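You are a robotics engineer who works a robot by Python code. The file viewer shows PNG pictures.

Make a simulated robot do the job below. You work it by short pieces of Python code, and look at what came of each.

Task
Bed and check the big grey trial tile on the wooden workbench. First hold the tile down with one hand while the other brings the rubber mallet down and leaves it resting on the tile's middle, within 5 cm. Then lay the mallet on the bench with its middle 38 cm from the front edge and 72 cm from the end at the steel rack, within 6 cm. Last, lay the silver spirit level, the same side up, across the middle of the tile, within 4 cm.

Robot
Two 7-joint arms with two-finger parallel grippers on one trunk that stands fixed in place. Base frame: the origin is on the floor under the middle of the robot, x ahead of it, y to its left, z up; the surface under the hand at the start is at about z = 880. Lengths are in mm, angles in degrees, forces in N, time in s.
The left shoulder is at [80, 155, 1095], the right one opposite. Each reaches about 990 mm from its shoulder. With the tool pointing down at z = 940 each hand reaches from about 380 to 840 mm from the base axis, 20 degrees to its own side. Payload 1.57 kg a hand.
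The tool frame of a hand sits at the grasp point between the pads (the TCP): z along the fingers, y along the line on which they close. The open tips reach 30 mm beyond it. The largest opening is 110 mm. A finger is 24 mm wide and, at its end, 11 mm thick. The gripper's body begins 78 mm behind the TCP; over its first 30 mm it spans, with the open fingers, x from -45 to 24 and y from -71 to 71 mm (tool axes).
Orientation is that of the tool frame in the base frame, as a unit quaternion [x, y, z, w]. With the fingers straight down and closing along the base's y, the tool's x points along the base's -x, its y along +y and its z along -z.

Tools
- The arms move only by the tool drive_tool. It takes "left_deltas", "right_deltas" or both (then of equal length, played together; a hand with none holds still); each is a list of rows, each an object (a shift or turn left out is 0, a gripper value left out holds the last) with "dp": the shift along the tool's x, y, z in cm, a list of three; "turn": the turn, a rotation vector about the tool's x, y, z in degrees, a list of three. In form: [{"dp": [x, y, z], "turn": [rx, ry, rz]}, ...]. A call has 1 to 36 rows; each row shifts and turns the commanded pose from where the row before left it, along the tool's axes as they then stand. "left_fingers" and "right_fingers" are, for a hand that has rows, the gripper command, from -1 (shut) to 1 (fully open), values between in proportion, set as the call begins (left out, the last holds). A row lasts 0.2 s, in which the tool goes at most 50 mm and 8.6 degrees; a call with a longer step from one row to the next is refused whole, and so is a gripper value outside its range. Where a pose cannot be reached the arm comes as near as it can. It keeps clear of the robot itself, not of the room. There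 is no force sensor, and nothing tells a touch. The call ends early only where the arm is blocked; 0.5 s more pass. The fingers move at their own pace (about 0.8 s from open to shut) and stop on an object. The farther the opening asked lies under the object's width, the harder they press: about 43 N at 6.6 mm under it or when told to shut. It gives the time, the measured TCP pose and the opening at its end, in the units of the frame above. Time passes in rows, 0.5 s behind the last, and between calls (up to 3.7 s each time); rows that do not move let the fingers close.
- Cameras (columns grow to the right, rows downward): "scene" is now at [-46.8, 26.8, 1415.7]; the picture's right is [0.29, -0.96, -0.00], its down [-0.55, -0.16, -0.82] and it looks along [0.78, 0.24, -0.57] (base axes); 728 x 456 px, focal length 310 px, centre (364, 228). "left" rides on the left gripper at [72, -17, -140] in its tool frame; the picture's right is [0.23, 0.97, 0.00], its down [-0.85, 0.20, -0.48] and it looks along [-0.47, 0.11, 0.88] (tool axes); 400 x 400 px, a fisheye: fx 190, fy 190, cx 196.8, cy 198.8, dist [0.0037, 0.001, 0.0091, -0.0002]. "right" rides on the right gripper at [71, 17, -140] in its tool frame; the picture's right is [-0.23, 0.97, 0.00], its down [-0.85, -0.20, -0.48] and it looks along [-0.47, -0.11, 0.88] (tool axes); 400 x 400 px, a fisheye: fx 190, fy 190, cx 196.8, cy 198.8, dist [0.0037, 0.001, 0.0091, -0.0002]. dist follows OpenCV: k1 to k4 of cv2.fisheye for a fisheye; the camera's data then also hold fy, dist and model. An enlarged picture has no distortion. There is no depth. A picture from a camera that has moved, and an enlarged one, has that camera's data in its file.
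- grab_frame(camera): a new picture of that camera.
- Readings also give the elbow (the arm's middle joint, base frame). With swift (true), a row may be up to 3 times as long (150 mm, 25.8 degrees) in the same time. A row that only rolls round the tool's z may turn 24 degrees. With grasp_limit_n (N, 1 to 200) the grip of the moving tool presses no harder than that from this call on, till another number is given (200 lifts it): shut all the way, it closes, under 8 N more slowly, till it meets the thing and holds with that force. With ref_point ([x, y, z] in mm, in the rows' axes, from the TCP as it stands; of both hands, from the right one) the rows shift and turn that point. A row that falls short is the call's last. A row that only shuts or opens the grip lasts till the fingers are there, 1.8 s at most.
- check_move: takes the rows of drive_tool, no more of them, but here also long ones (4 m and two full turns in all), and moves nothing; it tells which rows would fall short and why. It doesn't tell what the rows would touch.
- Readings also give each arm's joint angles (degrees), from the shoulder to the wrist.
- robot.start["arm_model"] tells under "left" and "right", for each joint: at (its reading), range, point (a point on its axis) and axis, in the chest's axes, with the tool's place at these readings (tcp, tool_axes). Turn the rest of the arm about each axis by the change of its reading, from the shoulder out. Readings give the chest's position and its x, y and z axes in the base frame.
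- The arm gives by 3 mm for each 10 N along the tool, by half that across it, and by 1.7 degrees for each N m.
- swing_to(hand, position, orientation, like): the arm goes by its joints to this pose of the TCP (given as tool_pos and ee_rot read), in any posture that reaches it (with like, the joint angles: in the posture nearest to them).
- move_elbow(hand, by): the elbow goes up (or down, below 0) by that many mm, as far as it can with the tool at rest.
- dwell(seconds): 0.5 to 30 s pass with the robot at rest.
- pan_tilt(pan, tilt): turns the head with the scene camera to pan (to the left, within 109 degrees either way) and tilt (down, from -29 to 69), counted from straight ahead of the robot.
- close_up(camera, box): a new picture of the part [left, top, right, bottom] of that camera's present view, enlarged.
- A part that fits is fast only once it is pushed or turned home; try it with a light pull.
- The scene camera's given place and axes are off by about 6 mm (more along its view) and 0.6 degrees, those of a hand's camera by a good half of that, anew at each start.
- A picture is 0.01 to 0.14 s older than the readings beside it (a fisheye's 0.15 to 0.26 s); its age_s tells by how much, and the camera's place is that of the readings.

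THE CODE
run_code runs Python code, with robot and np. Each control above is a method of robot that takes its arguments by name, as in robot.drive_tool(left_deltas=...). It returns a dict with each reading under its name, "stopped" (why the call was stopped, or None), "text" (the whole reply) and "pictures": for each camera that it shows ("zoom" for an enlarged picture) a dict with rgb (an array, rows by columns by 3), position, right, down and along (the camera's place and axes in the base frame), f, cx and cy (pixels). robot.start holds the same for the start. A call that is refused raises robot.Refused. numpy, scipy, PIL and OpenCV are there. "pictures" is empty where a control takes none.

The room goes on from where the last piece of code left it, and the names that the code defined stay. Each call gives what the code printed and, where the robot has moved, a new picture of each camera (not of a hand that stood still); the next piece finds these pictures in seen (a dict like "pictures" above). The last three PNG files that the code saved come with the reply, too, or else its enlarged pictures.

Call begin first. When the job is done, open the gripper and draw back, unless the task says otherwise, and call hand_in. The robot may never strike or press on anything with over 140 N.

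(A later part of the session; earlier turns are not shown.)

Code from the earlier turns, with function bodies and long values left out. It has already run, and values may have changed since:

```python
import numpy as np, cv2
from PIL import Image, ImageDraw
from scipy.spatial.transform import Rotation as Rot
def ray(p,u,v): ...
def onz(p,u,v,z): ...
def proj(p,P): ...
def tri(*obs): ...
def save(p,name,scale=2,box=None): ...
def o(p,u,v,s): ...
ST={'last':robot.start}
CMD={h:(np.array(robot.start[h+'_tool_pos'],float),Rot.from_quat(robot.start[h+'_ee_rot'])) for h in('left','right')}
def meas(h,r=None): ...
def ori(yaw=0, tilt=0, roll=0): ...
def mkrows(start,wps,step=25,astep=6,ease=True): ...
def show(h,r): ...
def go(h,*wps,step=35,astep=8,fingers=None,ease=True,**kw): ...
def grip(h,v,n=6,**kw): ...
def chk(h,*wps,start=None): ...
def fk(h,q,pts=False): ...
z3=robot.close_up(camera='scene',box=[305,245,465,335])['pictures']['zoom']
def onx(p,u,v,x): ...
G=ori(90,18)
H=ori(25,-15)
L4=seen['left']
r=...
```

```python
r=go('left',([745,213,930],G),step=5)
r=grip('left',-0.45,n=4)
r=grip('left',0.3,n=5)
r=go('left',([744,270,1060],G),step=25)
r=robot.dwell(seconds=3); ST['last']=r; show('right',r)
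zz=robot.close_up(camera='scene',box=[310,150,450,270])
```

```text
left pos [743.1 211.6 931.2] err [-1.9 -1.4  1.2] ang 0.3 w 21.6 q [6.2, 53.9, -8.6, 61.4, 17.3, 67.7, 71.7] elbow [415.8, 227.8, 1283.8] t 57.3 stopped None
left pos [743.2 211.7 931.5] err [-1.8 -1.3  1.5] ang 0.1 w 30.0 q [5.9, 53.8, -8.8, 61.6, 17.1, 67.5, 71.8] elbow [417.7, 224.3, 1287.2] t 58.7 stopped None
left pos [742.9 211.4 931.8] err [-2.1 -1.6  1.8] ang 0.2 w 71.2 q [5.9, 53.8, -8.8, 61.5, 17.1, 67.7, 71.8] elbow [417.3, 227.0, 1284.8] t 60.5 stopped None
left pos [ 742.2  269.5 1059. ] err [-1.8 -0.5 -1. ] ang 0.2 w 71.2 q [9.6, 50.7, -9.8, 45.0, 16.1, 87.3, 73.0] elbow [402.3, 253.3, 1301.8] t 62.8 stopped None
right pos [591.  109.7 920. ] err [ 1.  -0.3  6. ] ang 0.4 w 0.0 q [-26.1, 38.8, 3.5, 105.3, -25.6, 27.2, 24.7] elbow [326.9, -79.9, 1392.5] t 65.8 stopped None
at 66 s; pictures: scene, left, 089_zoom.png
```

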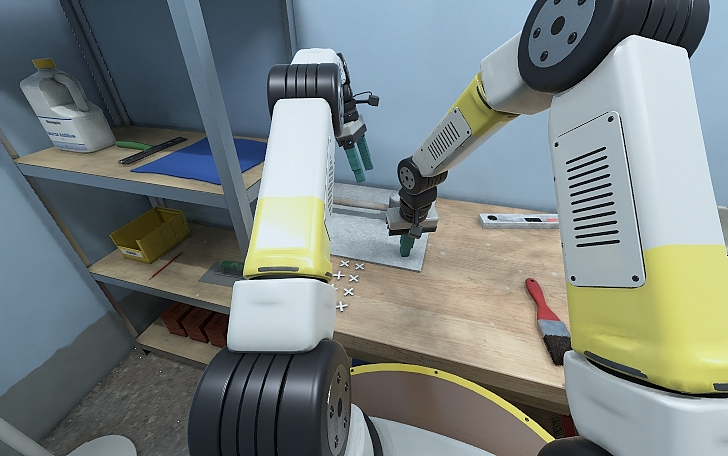

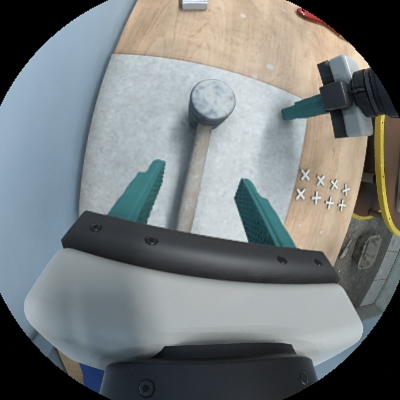

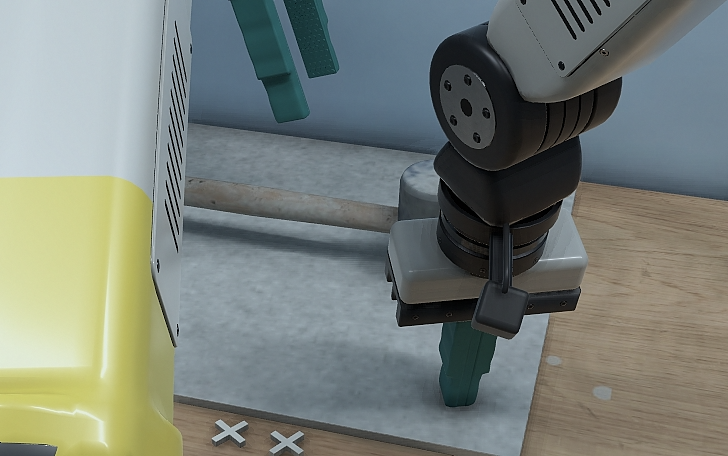

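```python
L5=seen['left']
hd=onz(L5,212.5,99.5,974); print('head',hd,'handle',onz(L5,203,130,930),onz(L5,185.5,228,930))
r=go('right',([590,110,940],H),step=12)
r=go('right',([560,60,1050],H),([450,-450,1130],ori(-20,0)),step=40,fingers=1)
r=go('left',([744,220,970],G),step=25)
r=go('left',([744,213,931],G),step=15)
chk('left',([744,213,1020],G),([708,-279,1010],G),([708,-279,920],G))
zz=robot.close_up(camera='scene',box=[310,150,450,270])
```

```text
head [739.1 155.  974. ] handle [739.3 190.3 930. ] [732.9 344.6 930. ]
right pos [589.2 110.3 941.4] err [-0.8  0.3  1.4] ang 0.4 w 0.0 q [-25.6, 36.7, 4.7, 104.8, -24.6, 29.8, 23.4] elbow [318.2, -85.7, 1401.5] t 66.9 stopped None
right pos [ 448.4 -449.9 1130.9] err [-1.6  0.1  0.9] ang 0.2 w 109.8 q [19.0, 8.4, -17.0, 98.0, -5.1, 68.3, -14.3] elbow [166.3, -254.8, 1467.1] t 73.0 stopped None
left pos [740.8 219.  970.8] err [-3.2 -1.   0.8] ang 0.1 w 71.2 q [6.0, 51.5, -9.2, 59.3, 16.7, 72.2, 72.6] elbow [406.3, 227.0, 1297.5] t 75.5 stopped None
left pos [741.4 213.  931.4] err [-2.6  0.   0.4] ang 0.3 w 71.2 q [6.0, 53.7, -8.9, 61.5, 17.2, 67.8, 71.6] elbow [415.8, 225.4, 1286.3] t 76.6 stopped None
every row is in reach
at 77 s; pictures: scene, right, left, 096_zoom.png
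```

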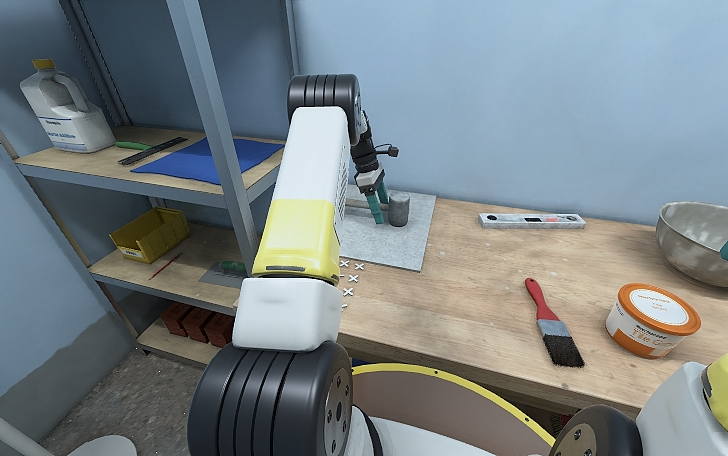

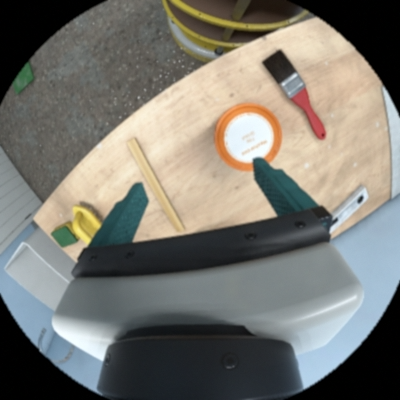

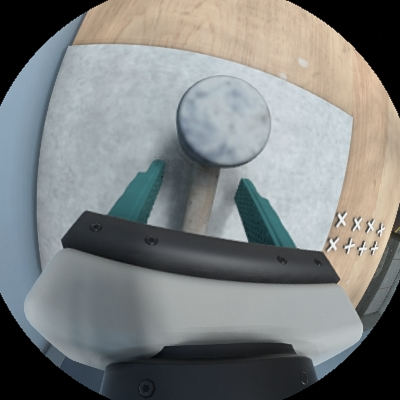

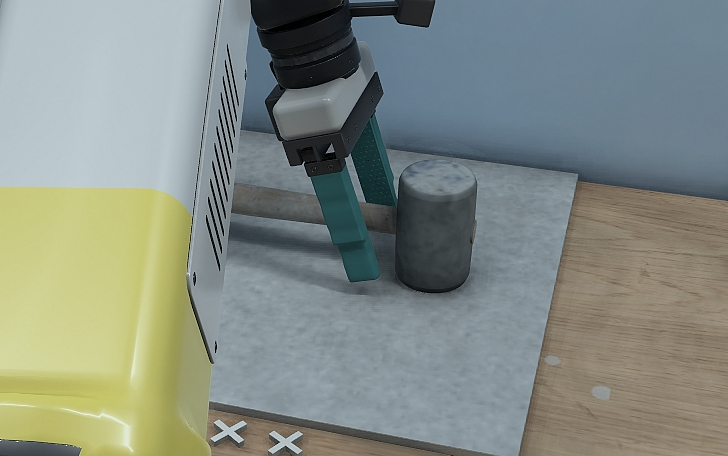

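```python
r=grip('left',-1,n=8)
r=go('left',([744,213,1005],G),step=20)
r=go('left',([708,-279,1000],G),step=35)
r=go('left',([708,-279,945],G),step=20)
zz=robot.close_up(camera='scene',box=[460,160,660,310])
```

```text
left pos [741.7 213.3 931.1] err [-2.3  0.3  0.1] ang 0.1 w 21.1 q [6.0, 53.7, -9.0, 61.6, 17.1, 67.6, 71.7] elbow [415.8, 225.4, 1286.3] t 79.2 stopped None
left pos [ 742.1  214.7 1005.3] err [-1.9  1.7  0.3] ang 0.2 w 21.1 q [4.9, 49.5, -9.6, 57.6, 16.4, 75.4, 74.3] elbow [401.0, 224.8, 1314.7] t 80.8 stopped None
left pos [ 707.1 -280.8 1000.3] err [-0.9 -1.8  0.3] ang 0.2 w 21.1 q [-33.6, 68.3, -9.2, 33.0, 16.5, 74.8, 116.7] elbow [398.5, -31.0, 1237.3] t 86.2 stopped None
left pos [ 707.7 -280.1  943.9] err [-0.3 -1.1 -1.1] ang 0.3 w 21.1 q [-33.2, 69.8, -8.8, 39.1, 17.0, 67.5, 114.5] elbow [401.0, -30.8, 1223.5] t 87.6 stopped None
at 88 s; pictures: scene, left, 102_zoom.png
```

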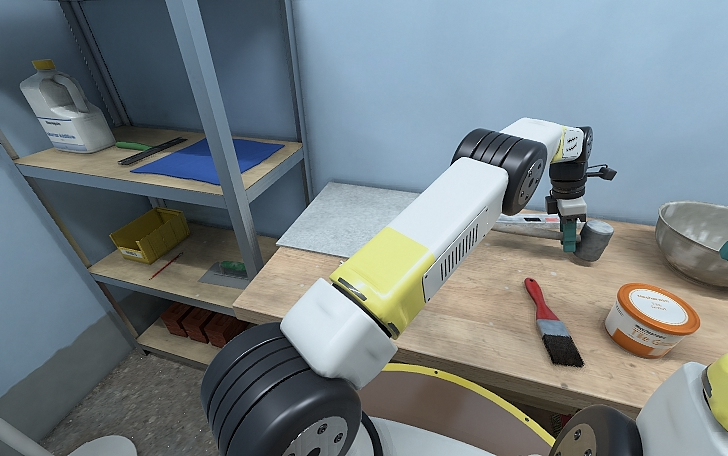

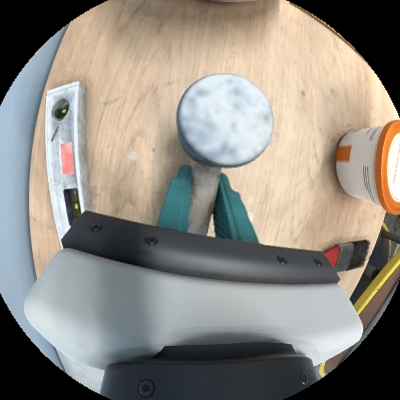

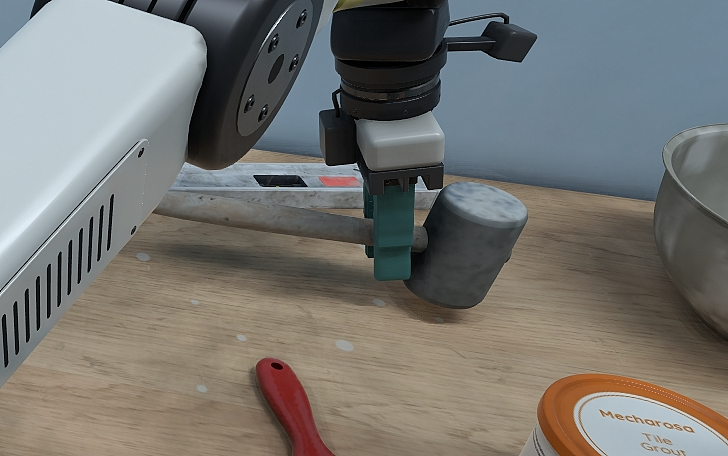

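```python
z7=robot.close_up(camera='scene',box=[205,170,365,330])['pictures']['zoom']
save(z7,'z1.png',2)
z8=robot.close_up(camera='scene',box=[215,235,325,325])['pictures']['zoom']
save(z8,'z2.png',2)
```

```text
at 88 s; pictures: z1.png, z2.png
```

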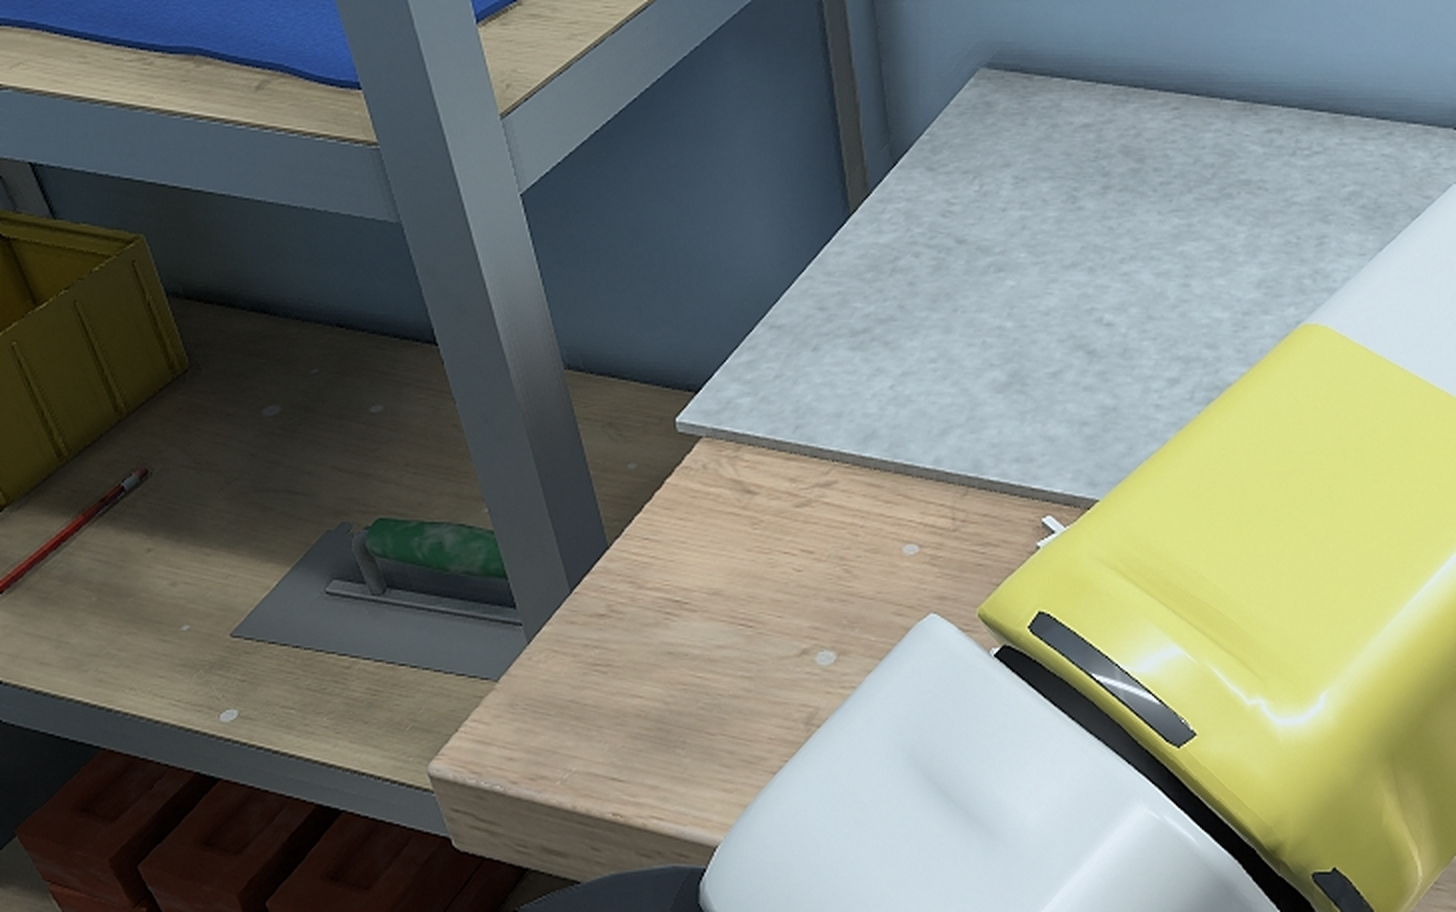

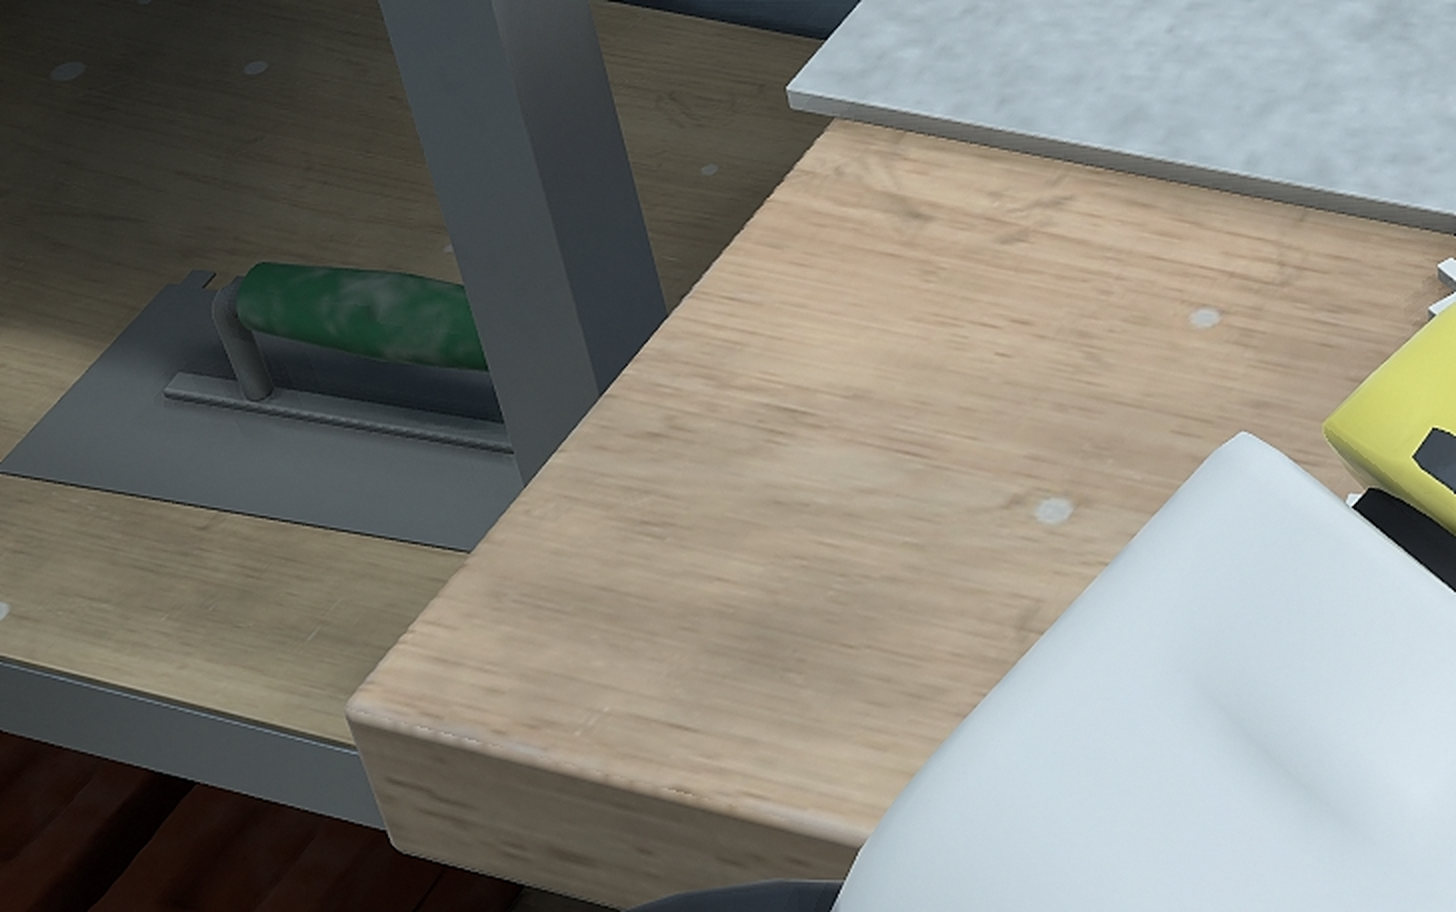

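```python
print('bench FL',onz(z8,*o(z8,346,708,2)[1:],879),'end at tile',onz(z8,*o(z8,834,119,2)[1:],880),'tile FL',onz(z8,*o(z8,787,89,2)[1:],888.5),'tile FR',onz(z3,*o(z3,1050,281,2)[1:],888.5),'tile BL',onz(z7,*o(z7,981,67,2)[1:],888.5))
r=go('left',([707,-281,929],G),step=15)
for z in (925,922,920,918,916):
    r=go('left',([707,-281,z],G),step=5)
    if meas('left')[0][2]-z>2.4: break
zz=robot.close_up(camera='scene',box=[460,160,660,310])
```

```text
bench FL [317.4 441.8 879. ] end at tile [533.2 441.6 880. ] tile FL [532.1 453.9 888.5] tile FR [536.6  56.2 888.5] tile BL [928.5 454.1 888.5]
left pos [ 705.9 -281.3  928.9] err [-1.1 -0.3 -0.1] ang 0.2 w 21.1 q [-33.3, 70.6, -8.6, 39.9, 17.1, 65.8, 114.1] elbow [401.6, -30.7, 1219.1] t 88.4 stopped None
left pos [ 706.9 -281.6  924. ] err [-0.1 -0.6 -1. ] ang 0.2 w 21.1 q [-33.2, 70.9, -8.6, 40.1, 17.1, 65.4, 114.0] elbow [405.9, -31.4, 1219.7] t 89.0 stopped None
left pos [ 705.8 -281.7  923.8] err [-1.2 -0.7  1.8] ang 0.3 w 21.1 q [-33.2, 70.6, -8.5, 41.0, 17.2, 64.7, 113.9] elbow [404.8, -32.5, 1221.6] t 89.4 stopped None
left pos [ 705.9 -281.7  923.7] err [-1.1 -0.7  3.7] ang 0.2 w 21.1 q [-33.1, 70.8, -8.4, 40.5, 17.3, 65.0, 113.8] elbow [404.4, -29.8, 1217.4] t 89.8 stopped None
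at 90 s; pictures: scene, left, 110_zoom.png
```

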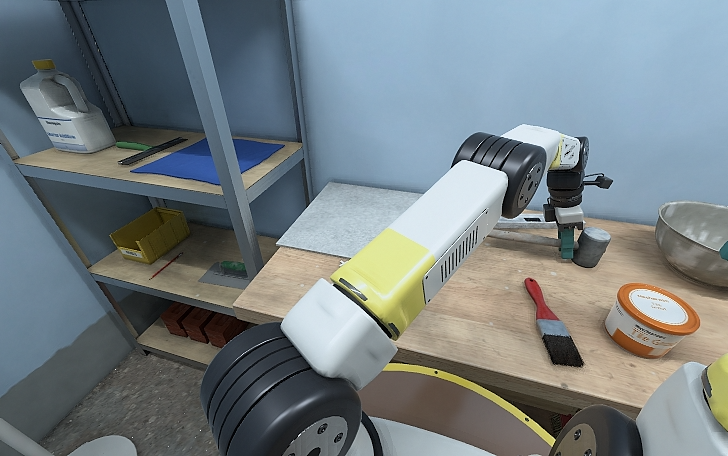

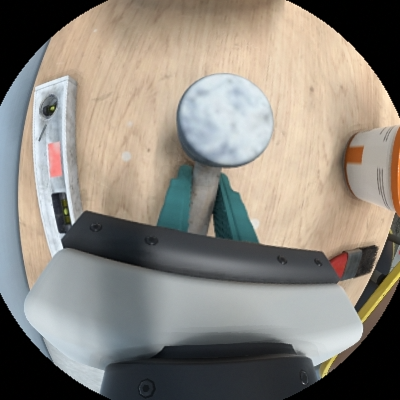

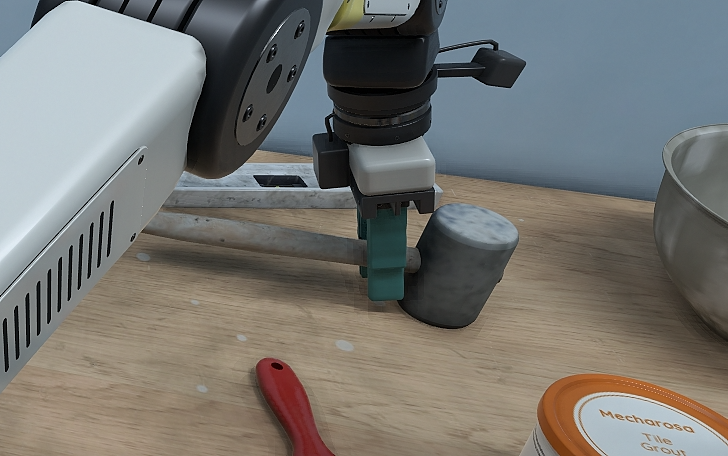

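```python
r=go('left',([707,-281,922.5],G),step=5)
r=grip('left',-0.45,n=4)
r=grip('left',0.3,n=5)
r=go('left',([707,-262,1020],G),step=25)
r=go('left',([690,-120,1080],G),step=35)
L6=robot.grab_frame(camera='left')['pictures']['left']
z9=robot.close_up(camera='left',box=[110,30,290,230])['pictures']['zoom']
save(z9,'z1.png',3); save(L6,'l.png',3)
```

```text
left pos [ 705.8 -281.8  923.8] err [-1.2 -0.8  1.3] ang 0.1 w 21.1 q [-33.2, 70.7, -8.5, 40.6, 17.2, 64.9, 113.9] elbow [404.2, -33.3, 1221.0] t 90.2 stopped None
left pos [ 706.  -280.6  922.4] err [-1.   0.4 -0.1] ang 0.2 w 30.3 q [-33.2, 70.9, -8.5, 40.6, 17.2, 65.0, 114.0] elbow [401.8, -32.0, 1221.2] t 91.6 stopped None
left pos [ 706.  -280.1  922.5] err [-1.   0.9  0. ] ang 0.2 w 71.5 q [-33.1, 70.7, -8.3, 40.9, 17.4, 64.7, 113.7] elbow [404.0, -32.2, 1220.5] t 93.6 stopped None
left pos [ 707.7 -262.6 1022.6] err [ 0.7 -0.6  2.6] ang 0.2 w 71.5 q [-32.8, 64.7, -9.0, 36.9, 16.6, 74.6, 115.5] elbow [394.8, -17.9, 1261.5] t 95.2 stopped None
left pos [ 687.3 -120.1 1079.6] err [-2.7 -0.1 -0.4] ang 0.1 w 71.5 q [-25.9, 44.9, -9.6, 63.0, 16.0, 70.1, 104.1] elbow [356.2, 68.9, 1364.0] t 97.0 stopped None
at 97 s; pictures: scene, left, z1.png, l.png
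```

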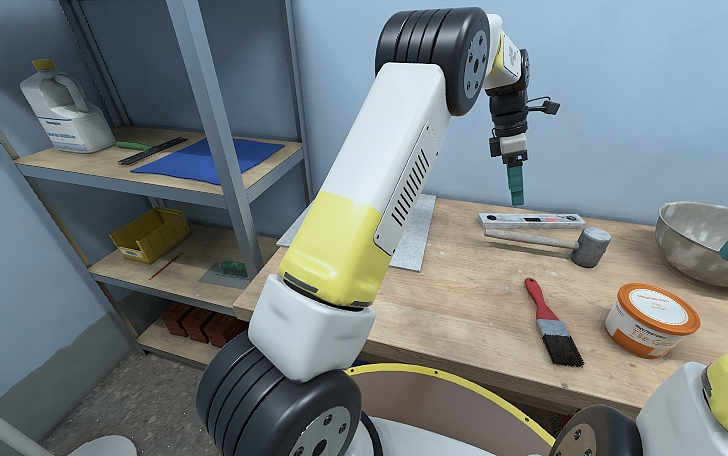

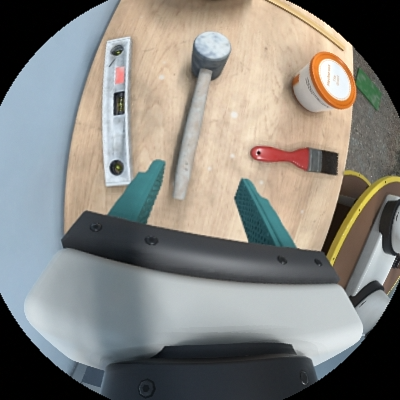

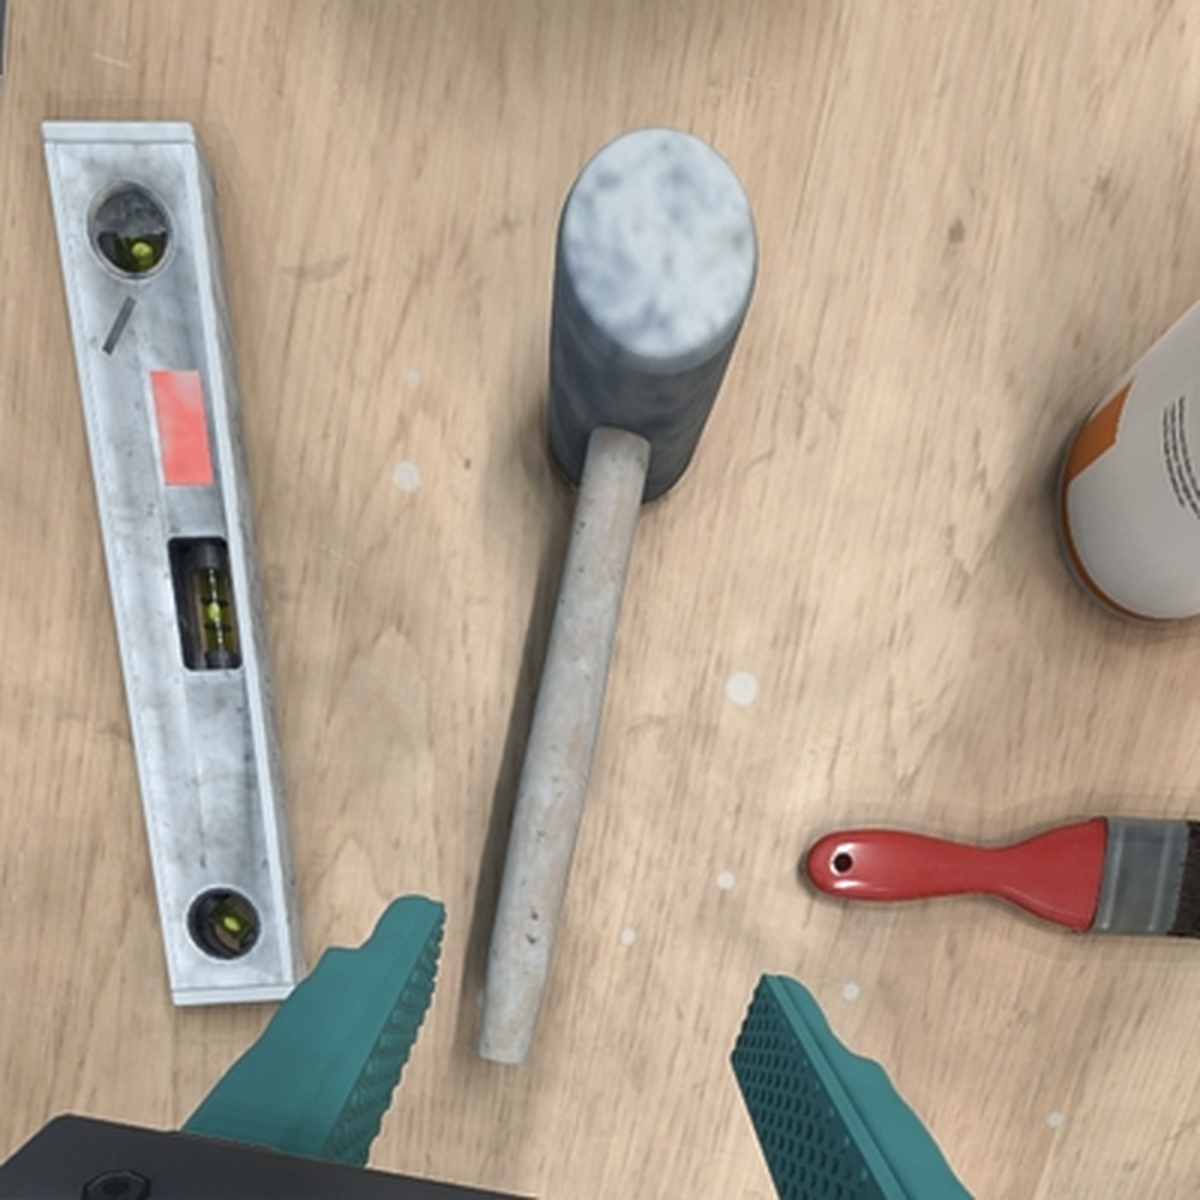

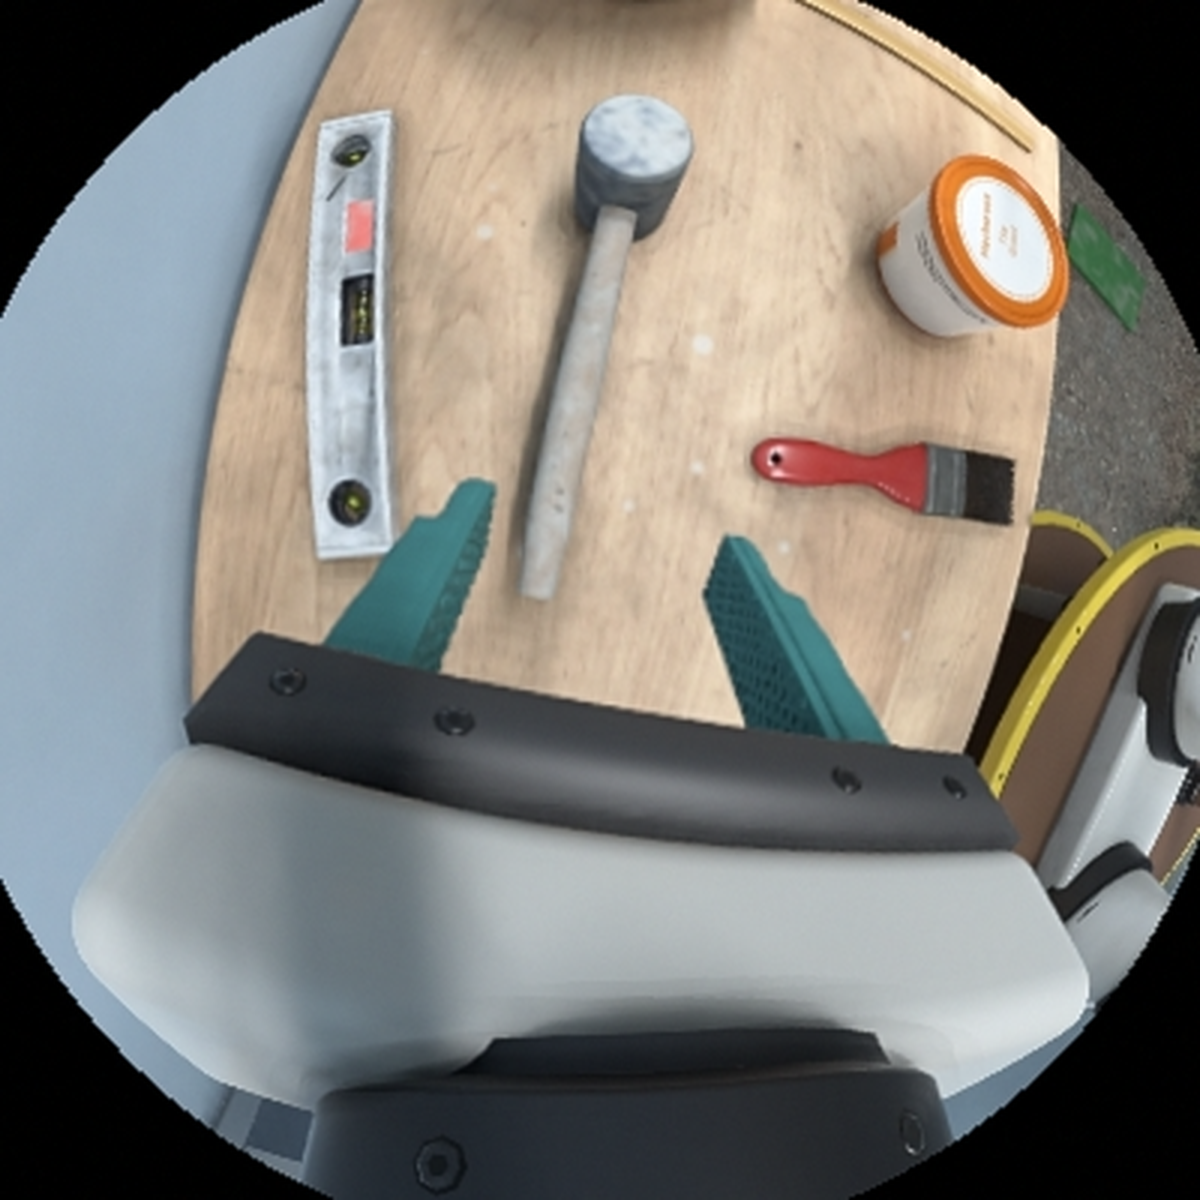

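```python
hd=onz(z9,*o(z9,660,241,3)[1:],966); he=onz(z9,*o(z9,502,1060,3)[1:],925)
print('head',hd,'handle end',he,'middle',(hd+np.array([0,-30,0])+he)/2)
c=[onz(z9,*o(z9,u,v,3)[1:],902) for u,v in [(42,123),(192,123),(174,1005)]]
h1=onz(z9,*o(z9,131,230,3)[1:],902);h2=onz(z9,*o(z9,223,924,3)[1:],902)
print(c,'holes',h1,h2,'mid',(h1+h2)/2,(c[1]+c[2])/2,'yaw',np.degrees(np.arctan2(*(c[2]-c[0])[1::-1])),'len',np.linalg.norm(c[2]-c[0]),'w',np.linalg.norm(c[1]-c[0]))
print('back',onz(L6,*o(L6,250,290,3)[1:],880),onz(L6,*o(L6,196,560,3)[1:],880),'front',onz(L6,*o(L6,1050,400,3)[1:],880),onz(L6,*o(L6,985,700,3)[1:],880))
r=go('left',([520,380,1180],ori(0,0)),step=40,fingers=1)
za=robot.close_up(camera='scene',box=[470,185,625,280])['pictures']['zoom']
save(za,'z1.png',2)
```

```text
head [ 702.9 -342.6  966. ] handle end [698.3 -82.7 925. ] middle [ 700.6 -227.6  945.5]
[array([ 916.5, -365.8,  902. ]), array([ 868.4, -379.5,  902. ]), array([836.5, -73.1, 902. ])] holes [ 884.6 -342.8  902. ] [ 821.6 -110.7  902. ] mid [ 853.1 -226.7  902. ] [ 852.5 -226.3  902. ] yaw 105.28710212038874 len 303.4010959121489 w 50.041790370507584
back [ 940.9 -242.5  880. ] [945.3 -49.3 880. ] front [ 318.2 -327.8  880. ] [312.2 -62.4 880. ]
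left pos [ 517.7  380.3 1178.9] err [-2.3  0.3 -1.1] ang 0.3 w 109.9 q [13.8, 11.8, -9.2, 87.1, -6.5, 77.7, -21.4] elbow [194.8, 249.8, 1460.4] t 102.1 stopped None
at 102 s; pictures: scene, left, z1.png
```

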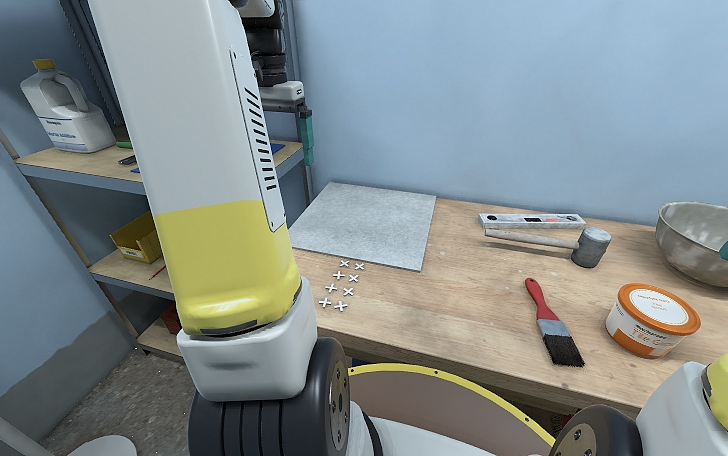

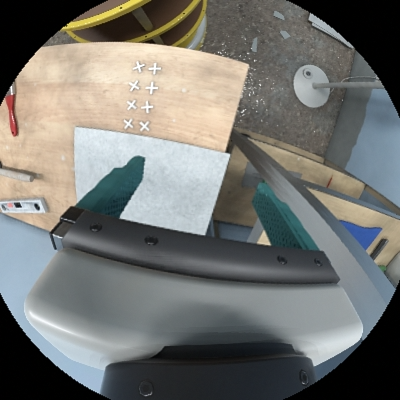

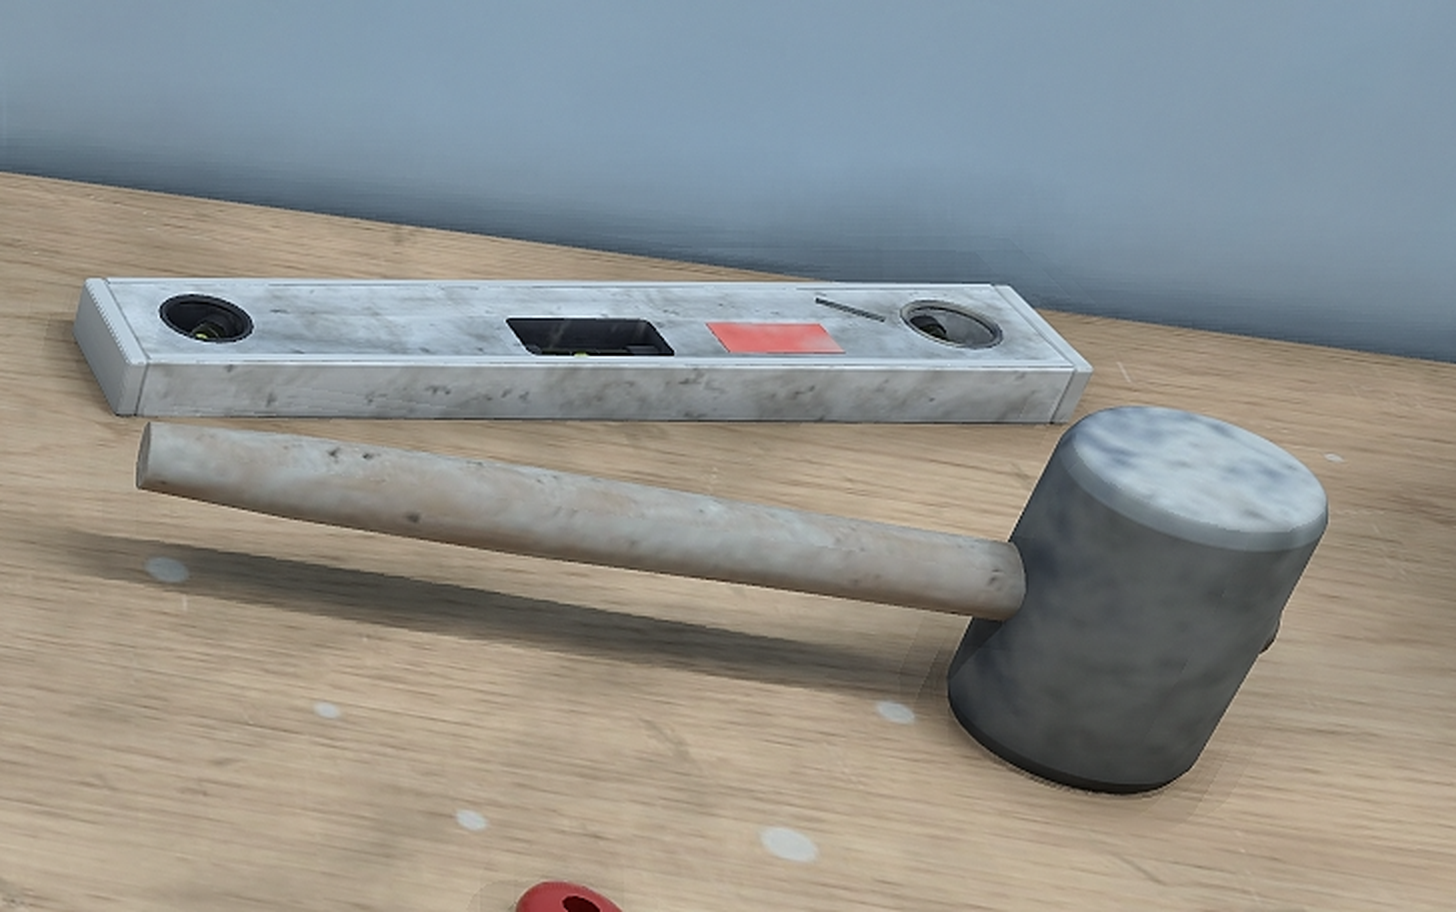

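```python
print('scene: head',onz(za,*o(za,1198,470,2)[1:],965),'end',onz(za,*o(za,146,456,2)[1:],922))
LC=np.array([853.,-224,891]); LY=105.2
def gl(center,yaw,tilt,roll,depth=23):
    u=np.array([np.cos(np.radians(yaw)),np.sin(np.radians(yaw)),0])
    Q=Rot.from_rotvec(-u*np.radians(roll))*ori(yaw-180,-tilt)
    return np.array(center,float)-Q.apply([0,0,depth]),Q
p,Q=gl(LC+[0,0,5],LY,28,6); print(p,Q.as_matrix().round(2).tolist(),p-Q.apply([0,0,243]))
r=go('right',([680,-220,1090],Q),step=40,fingers=0.45)
for t in (22,28,34):
  for ro in (0,3,6,9):
    p,Q=gl(LC+[0,0,5],LY,t,ro); w=p-Q.apply([0,0,243])
    print(t,ro,'%.0f'%np.linalg.norm(w-[80.5,-155,1095]),end=' '); chk('right',(p+[-25,-7,70],Q),(p,Q))
```

```text
scene: head [ 708.9 -347.7  965. ] end [701.9 -93.8 922. ]
[ 848.1 -214.1  916.2] [[-0.18, 0.96, 0.21], [0.86, 0.26, -0.43], [-0.47, 0.1, -0.88]] [ 796.6 -109.9 1129.6]
right pos [ 679.5 -218.7 1093.7] err [-0.5  1.3  3.7] ang 0.2 w 79.7 q [-19.0, 29.0, -16.1, 88.7, -33.6, 57.1, 97.7] elbow [294.1, -147.3, 1427.0] t 105.4 stopped None
22 0 748 right hand would fall short: row 2 (row 2: the arm is stretched; short by 7.0 mm and 0.0 degrees; no clear posture reaches the last pose from here; it does with the tool turned by [4.0, -13.0, 6.0] degrees about the base axes)
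22 3 736 every row is in reach
22 6 723 every row is in reach
22 9 711 every row is in reach
28 0 742 every row is in reach
28 3 730 every row is in reach
28 6 718 every row is in reach
28 9 706 every row is in reach
34 0 738 every row is in reach
34 3 726 every row is in reach
34 6 715 every row is in reach
34 9 704 every row is in reach
at 105 s; pictures: scene, right
```

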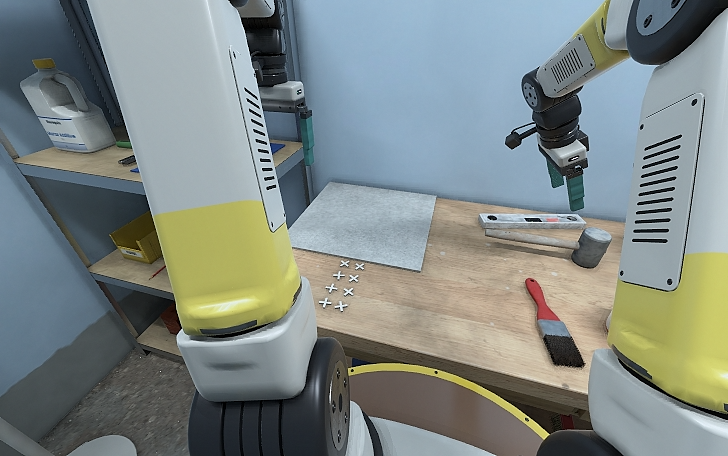

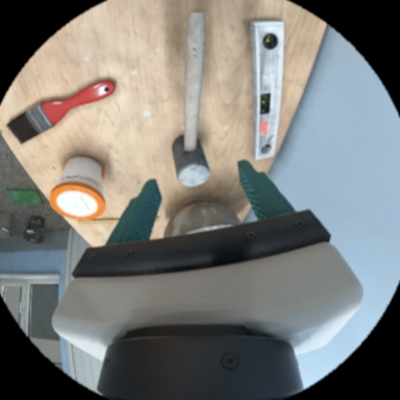

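```python
TC=np.array([741.,262,888.5])
pg,Qg=gl(LC+[0,0,4],LY,28,3)
wp=[(pg+[-20,-5,70],Qg),(pg,Qg),(pg+[-20,-5,70],Qg),gl([720,-150,1050],LY,28,3),gl([690,0,1050],185,28,0),gl([700,200,1000],268,28,0),gl(TC+[0,0,70],270,28,0),gl(TC+[0,0,15],270,28,0)]
chk('right',*wp)
r=go('right',(pg+[-40,-10,110],Qg),step=30)
r=go('right',(pg+[-5,0,55],Qg),step=20)
zb=robot.close_up(camera='right',box=[110,20,300,240])['pictures']['zoom']
zc=robot.close_up(camera='scene',box=[460,130,620,250])['pictures']['zoom']
save(zb,'z1.png',3);save(zc,'z2.png',1)
```

```text
every row is in reach
right pos [ 807.6 -223.6 1028.1] err [-1.5  0.3  2.8] ang 0.5 w 79.7 q [-10.6, 54.4, -13.3, 52.0, -27.0, 67.4, 87.7] elbow [418.9, -135.6, 1298.6] t 107.5 stopped None
right pos [ 844.5 -214.5  973.1] err [ 0.4 -0.6  2.8] ang 0.5 w 79.7 q [-8.7, 65.9, -12.8, 37.6, -25.7, 70.1, 86.7] elbow [448.1, -129.7, 1226.9] t 108.8 stopped None
at 109 s; pictures: scene, right, z1.png, z2.png
```

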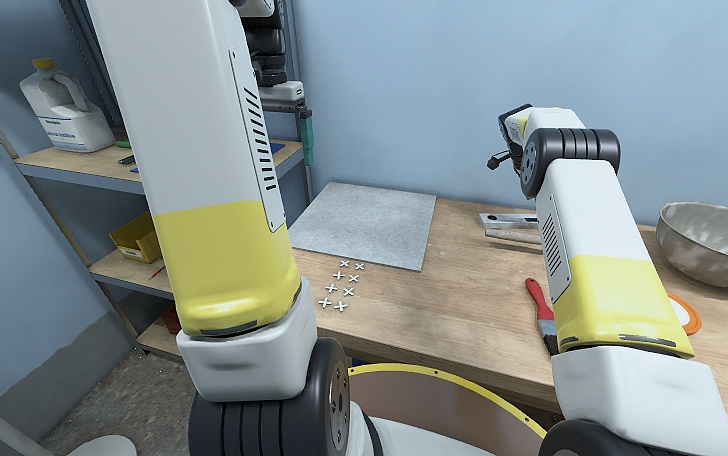

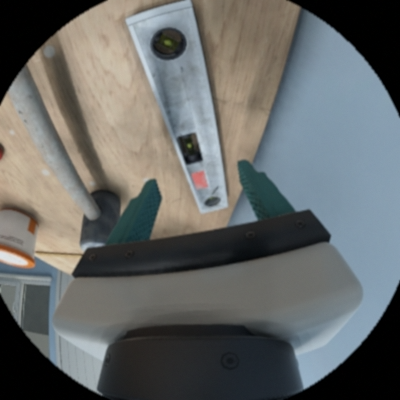

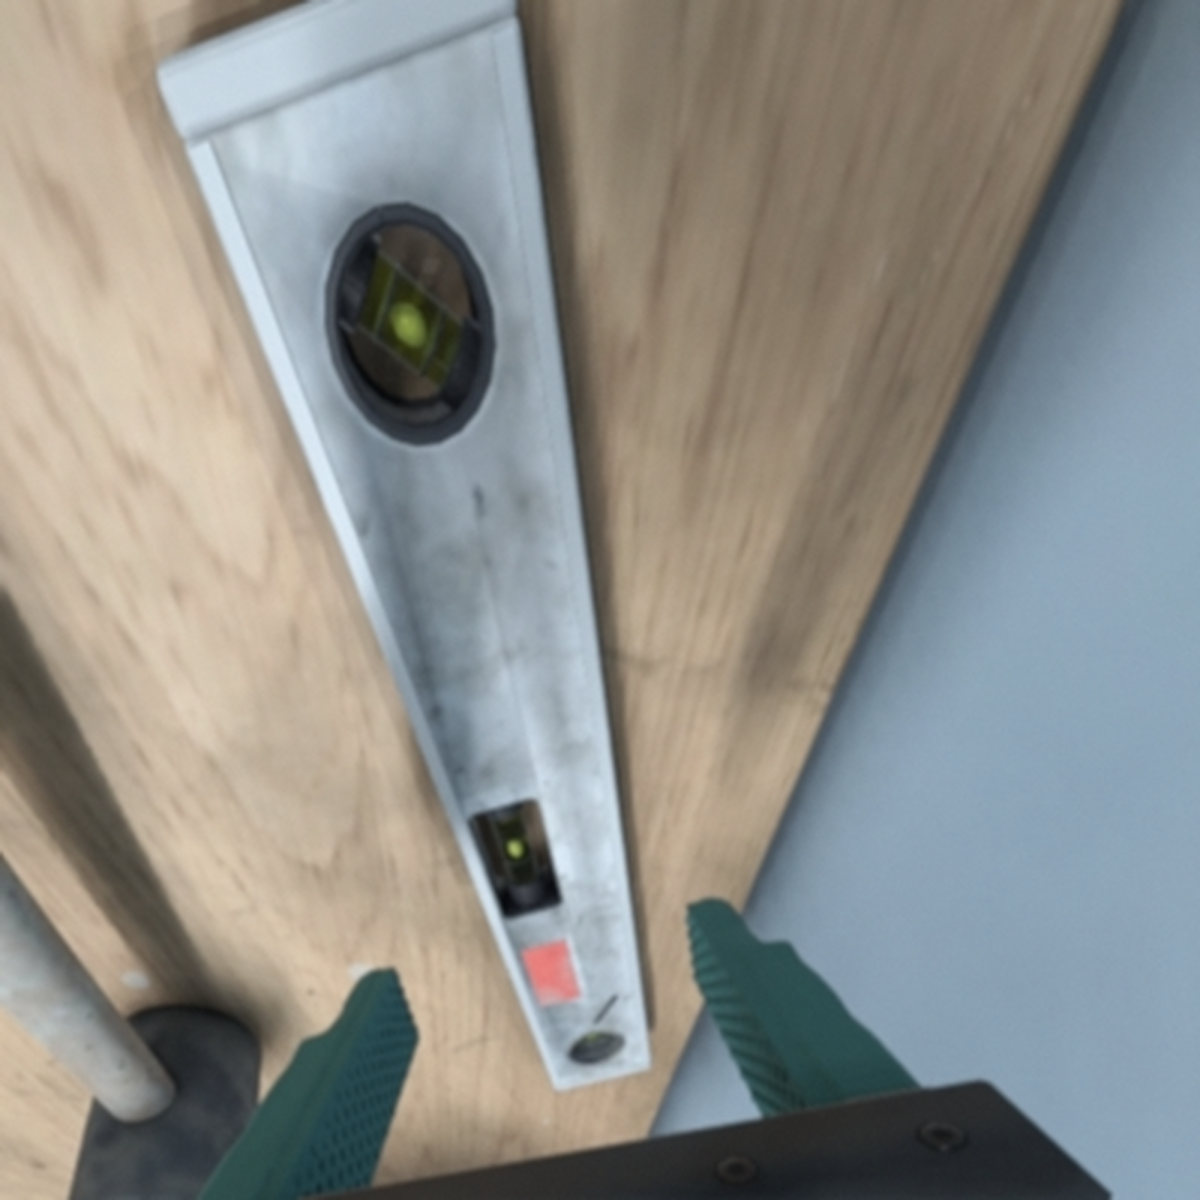

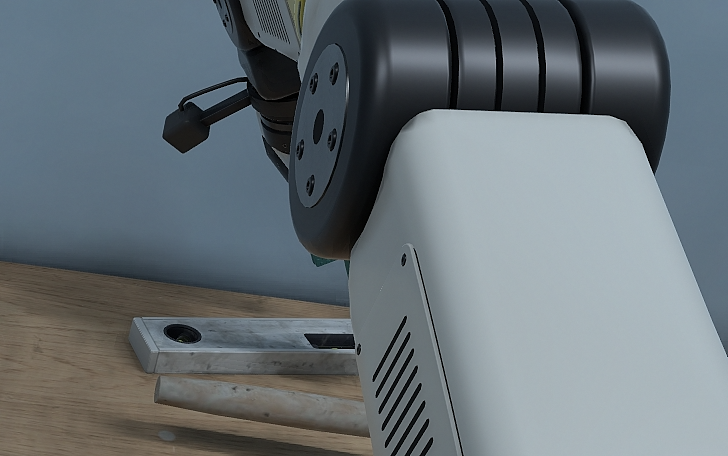

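```python
R3=seen['right']
pts=[onz(zb,*o(zb,u,v,3)[1:],902) for u,v in [(157,70),(554,1090),(650,1070),(520,20),(410,324),(596,1047),(470,830),(625,800)]]
for p in pts: print(p)
print('mid',(pts[4]+pts[5])/2,(pts[6]+pts[7])/2,'yaw',np.degrees(np.arctan2(*(pts[0]-pts[1])[1::-1])))
def tips(h):
    p,Q=meas(h); w=ST['last'][h+'_gripper_width']/2
    return [p+Q.apply([sx*11,sy*(w+8),30]) for sx in(-1,1) for sy in(-1,1)]
r=go('right',(pg+[0,0,20],Qg),step=15)
print(tips('right'))
zb=robot.close_up(camera='right',box=[130,110,280,240])['pictures']['zoom']
```

```text
[795.9 -87.1 902. ]
[ 870.  -365.7  902. ]
[ 917.3 -356.9  902. ]
[844.2 -80.4 902. ]
[ 826.7 -109.1  902. ]
[ 886.9 -331.5  902. ]
[ 833.5 -210.2  902. ]
[ 879.1 -202.8  902. ]
mid [ 856.8 -220.3  902. ] [ 856.3 -206.5  902. ] yaw 104.90655138979837
right pos [ 849.4 -213.7  939.5] err [0.3 0.2 4.2] ang 0.6 w 79.7 q [-8.2, 69.1, -13.0, 36.4, -25.6, 68.2, 87.7] elbow [457.3, -126.5, 1205.3] t 110.1 stopped None
[array([ 810.7, -248.8,  915.3]), array([ 903. , -224. ,  921.2]), array([ 806.3, -229.9,  905. ]), array([ 898.6, -205.1,  910.9])]
at 110 s; pictures: scene, right, 144_zoom.png
```

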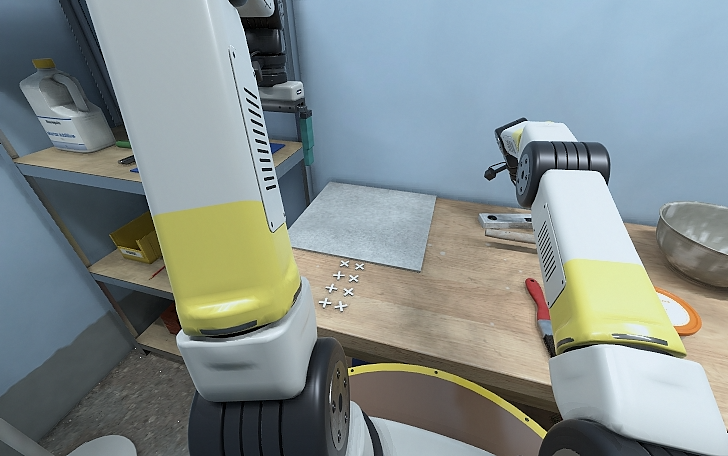

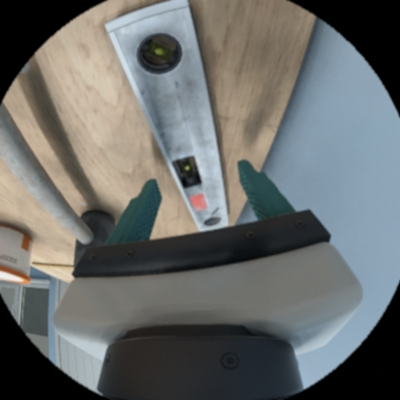

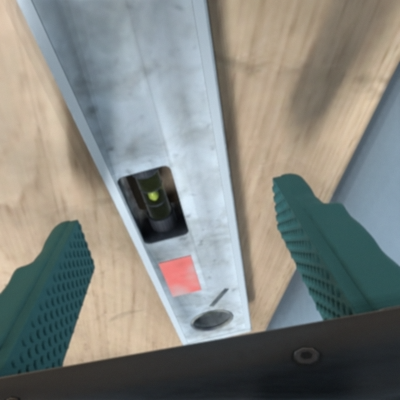

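```python
r=go('right',(pg+[1,3,4],Qg),step=10)
print(tips('right'))
lo=min(t[2] for t in tips('right'))
r=go('right',(CMD['right'][0]+[0,0,-(lo-883)],Qg),step=5)
print(tips('right'))
Ra=robot.grab_frame(camera='right')['pictures']['right']
r=grip('right',-1,n=8)
PG2=meas('right')
Rb=robot.grab_frame(camera='right')['pictures']['right']
Image.fromarray(np.hstack([Ra['rgb'][0:260,80:300],Rb['rgb'][0:260,80:300]])).resize((1320,780),Image.LANCZOS).save('cmp.png')
```

```text
right pos [ 849.1 -210.8  920.6] err [-1.   0.1  1.3] ang 0.5 w 79.7 q [-8.4, 70.3, -13.2, 36.9, -25.6, 66.9, 88.6] elbow [460.0, -127.8, 1198.8] t 111.1 stopped None
[array([ 810.3, -245.8,  896.4]), array([ 902.6, -221.1,  902.1]), array([ 805.9, -226.9,  886.2]), array([ 898.2, -202.1,  891.8])]
right pos [ 850.4 -211.5  918.5] err [ 0.3 -0.6  2.4] ang 0.6 w 79.7 q [-8.4, 70.4, -13.2, 37.1, -25.6, 66.5, 88.8] elbow [457.1, -122.6, 1198.4] t 111.5 stopped None
[array([ 811.8, -246.6,  894.2]), array([ 904. , -221.7,  900.2]), array([ 807.3, -227.6,  883.9]), array([ 899.5, -202.7,  889.9])]
right pos [ 850.5 -211.4  918.3] err [ 0.4 -0.5  2.2] ang 0.2 w 49.6 q [-8.3, 70.9, -13.2, 36.2, -25.6, 67.3, 88.4] elbow [459.6, -124.3, 1192.3] t 114.1 stopped None
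at 114 s; pictures: scene, right, cmp.png
```

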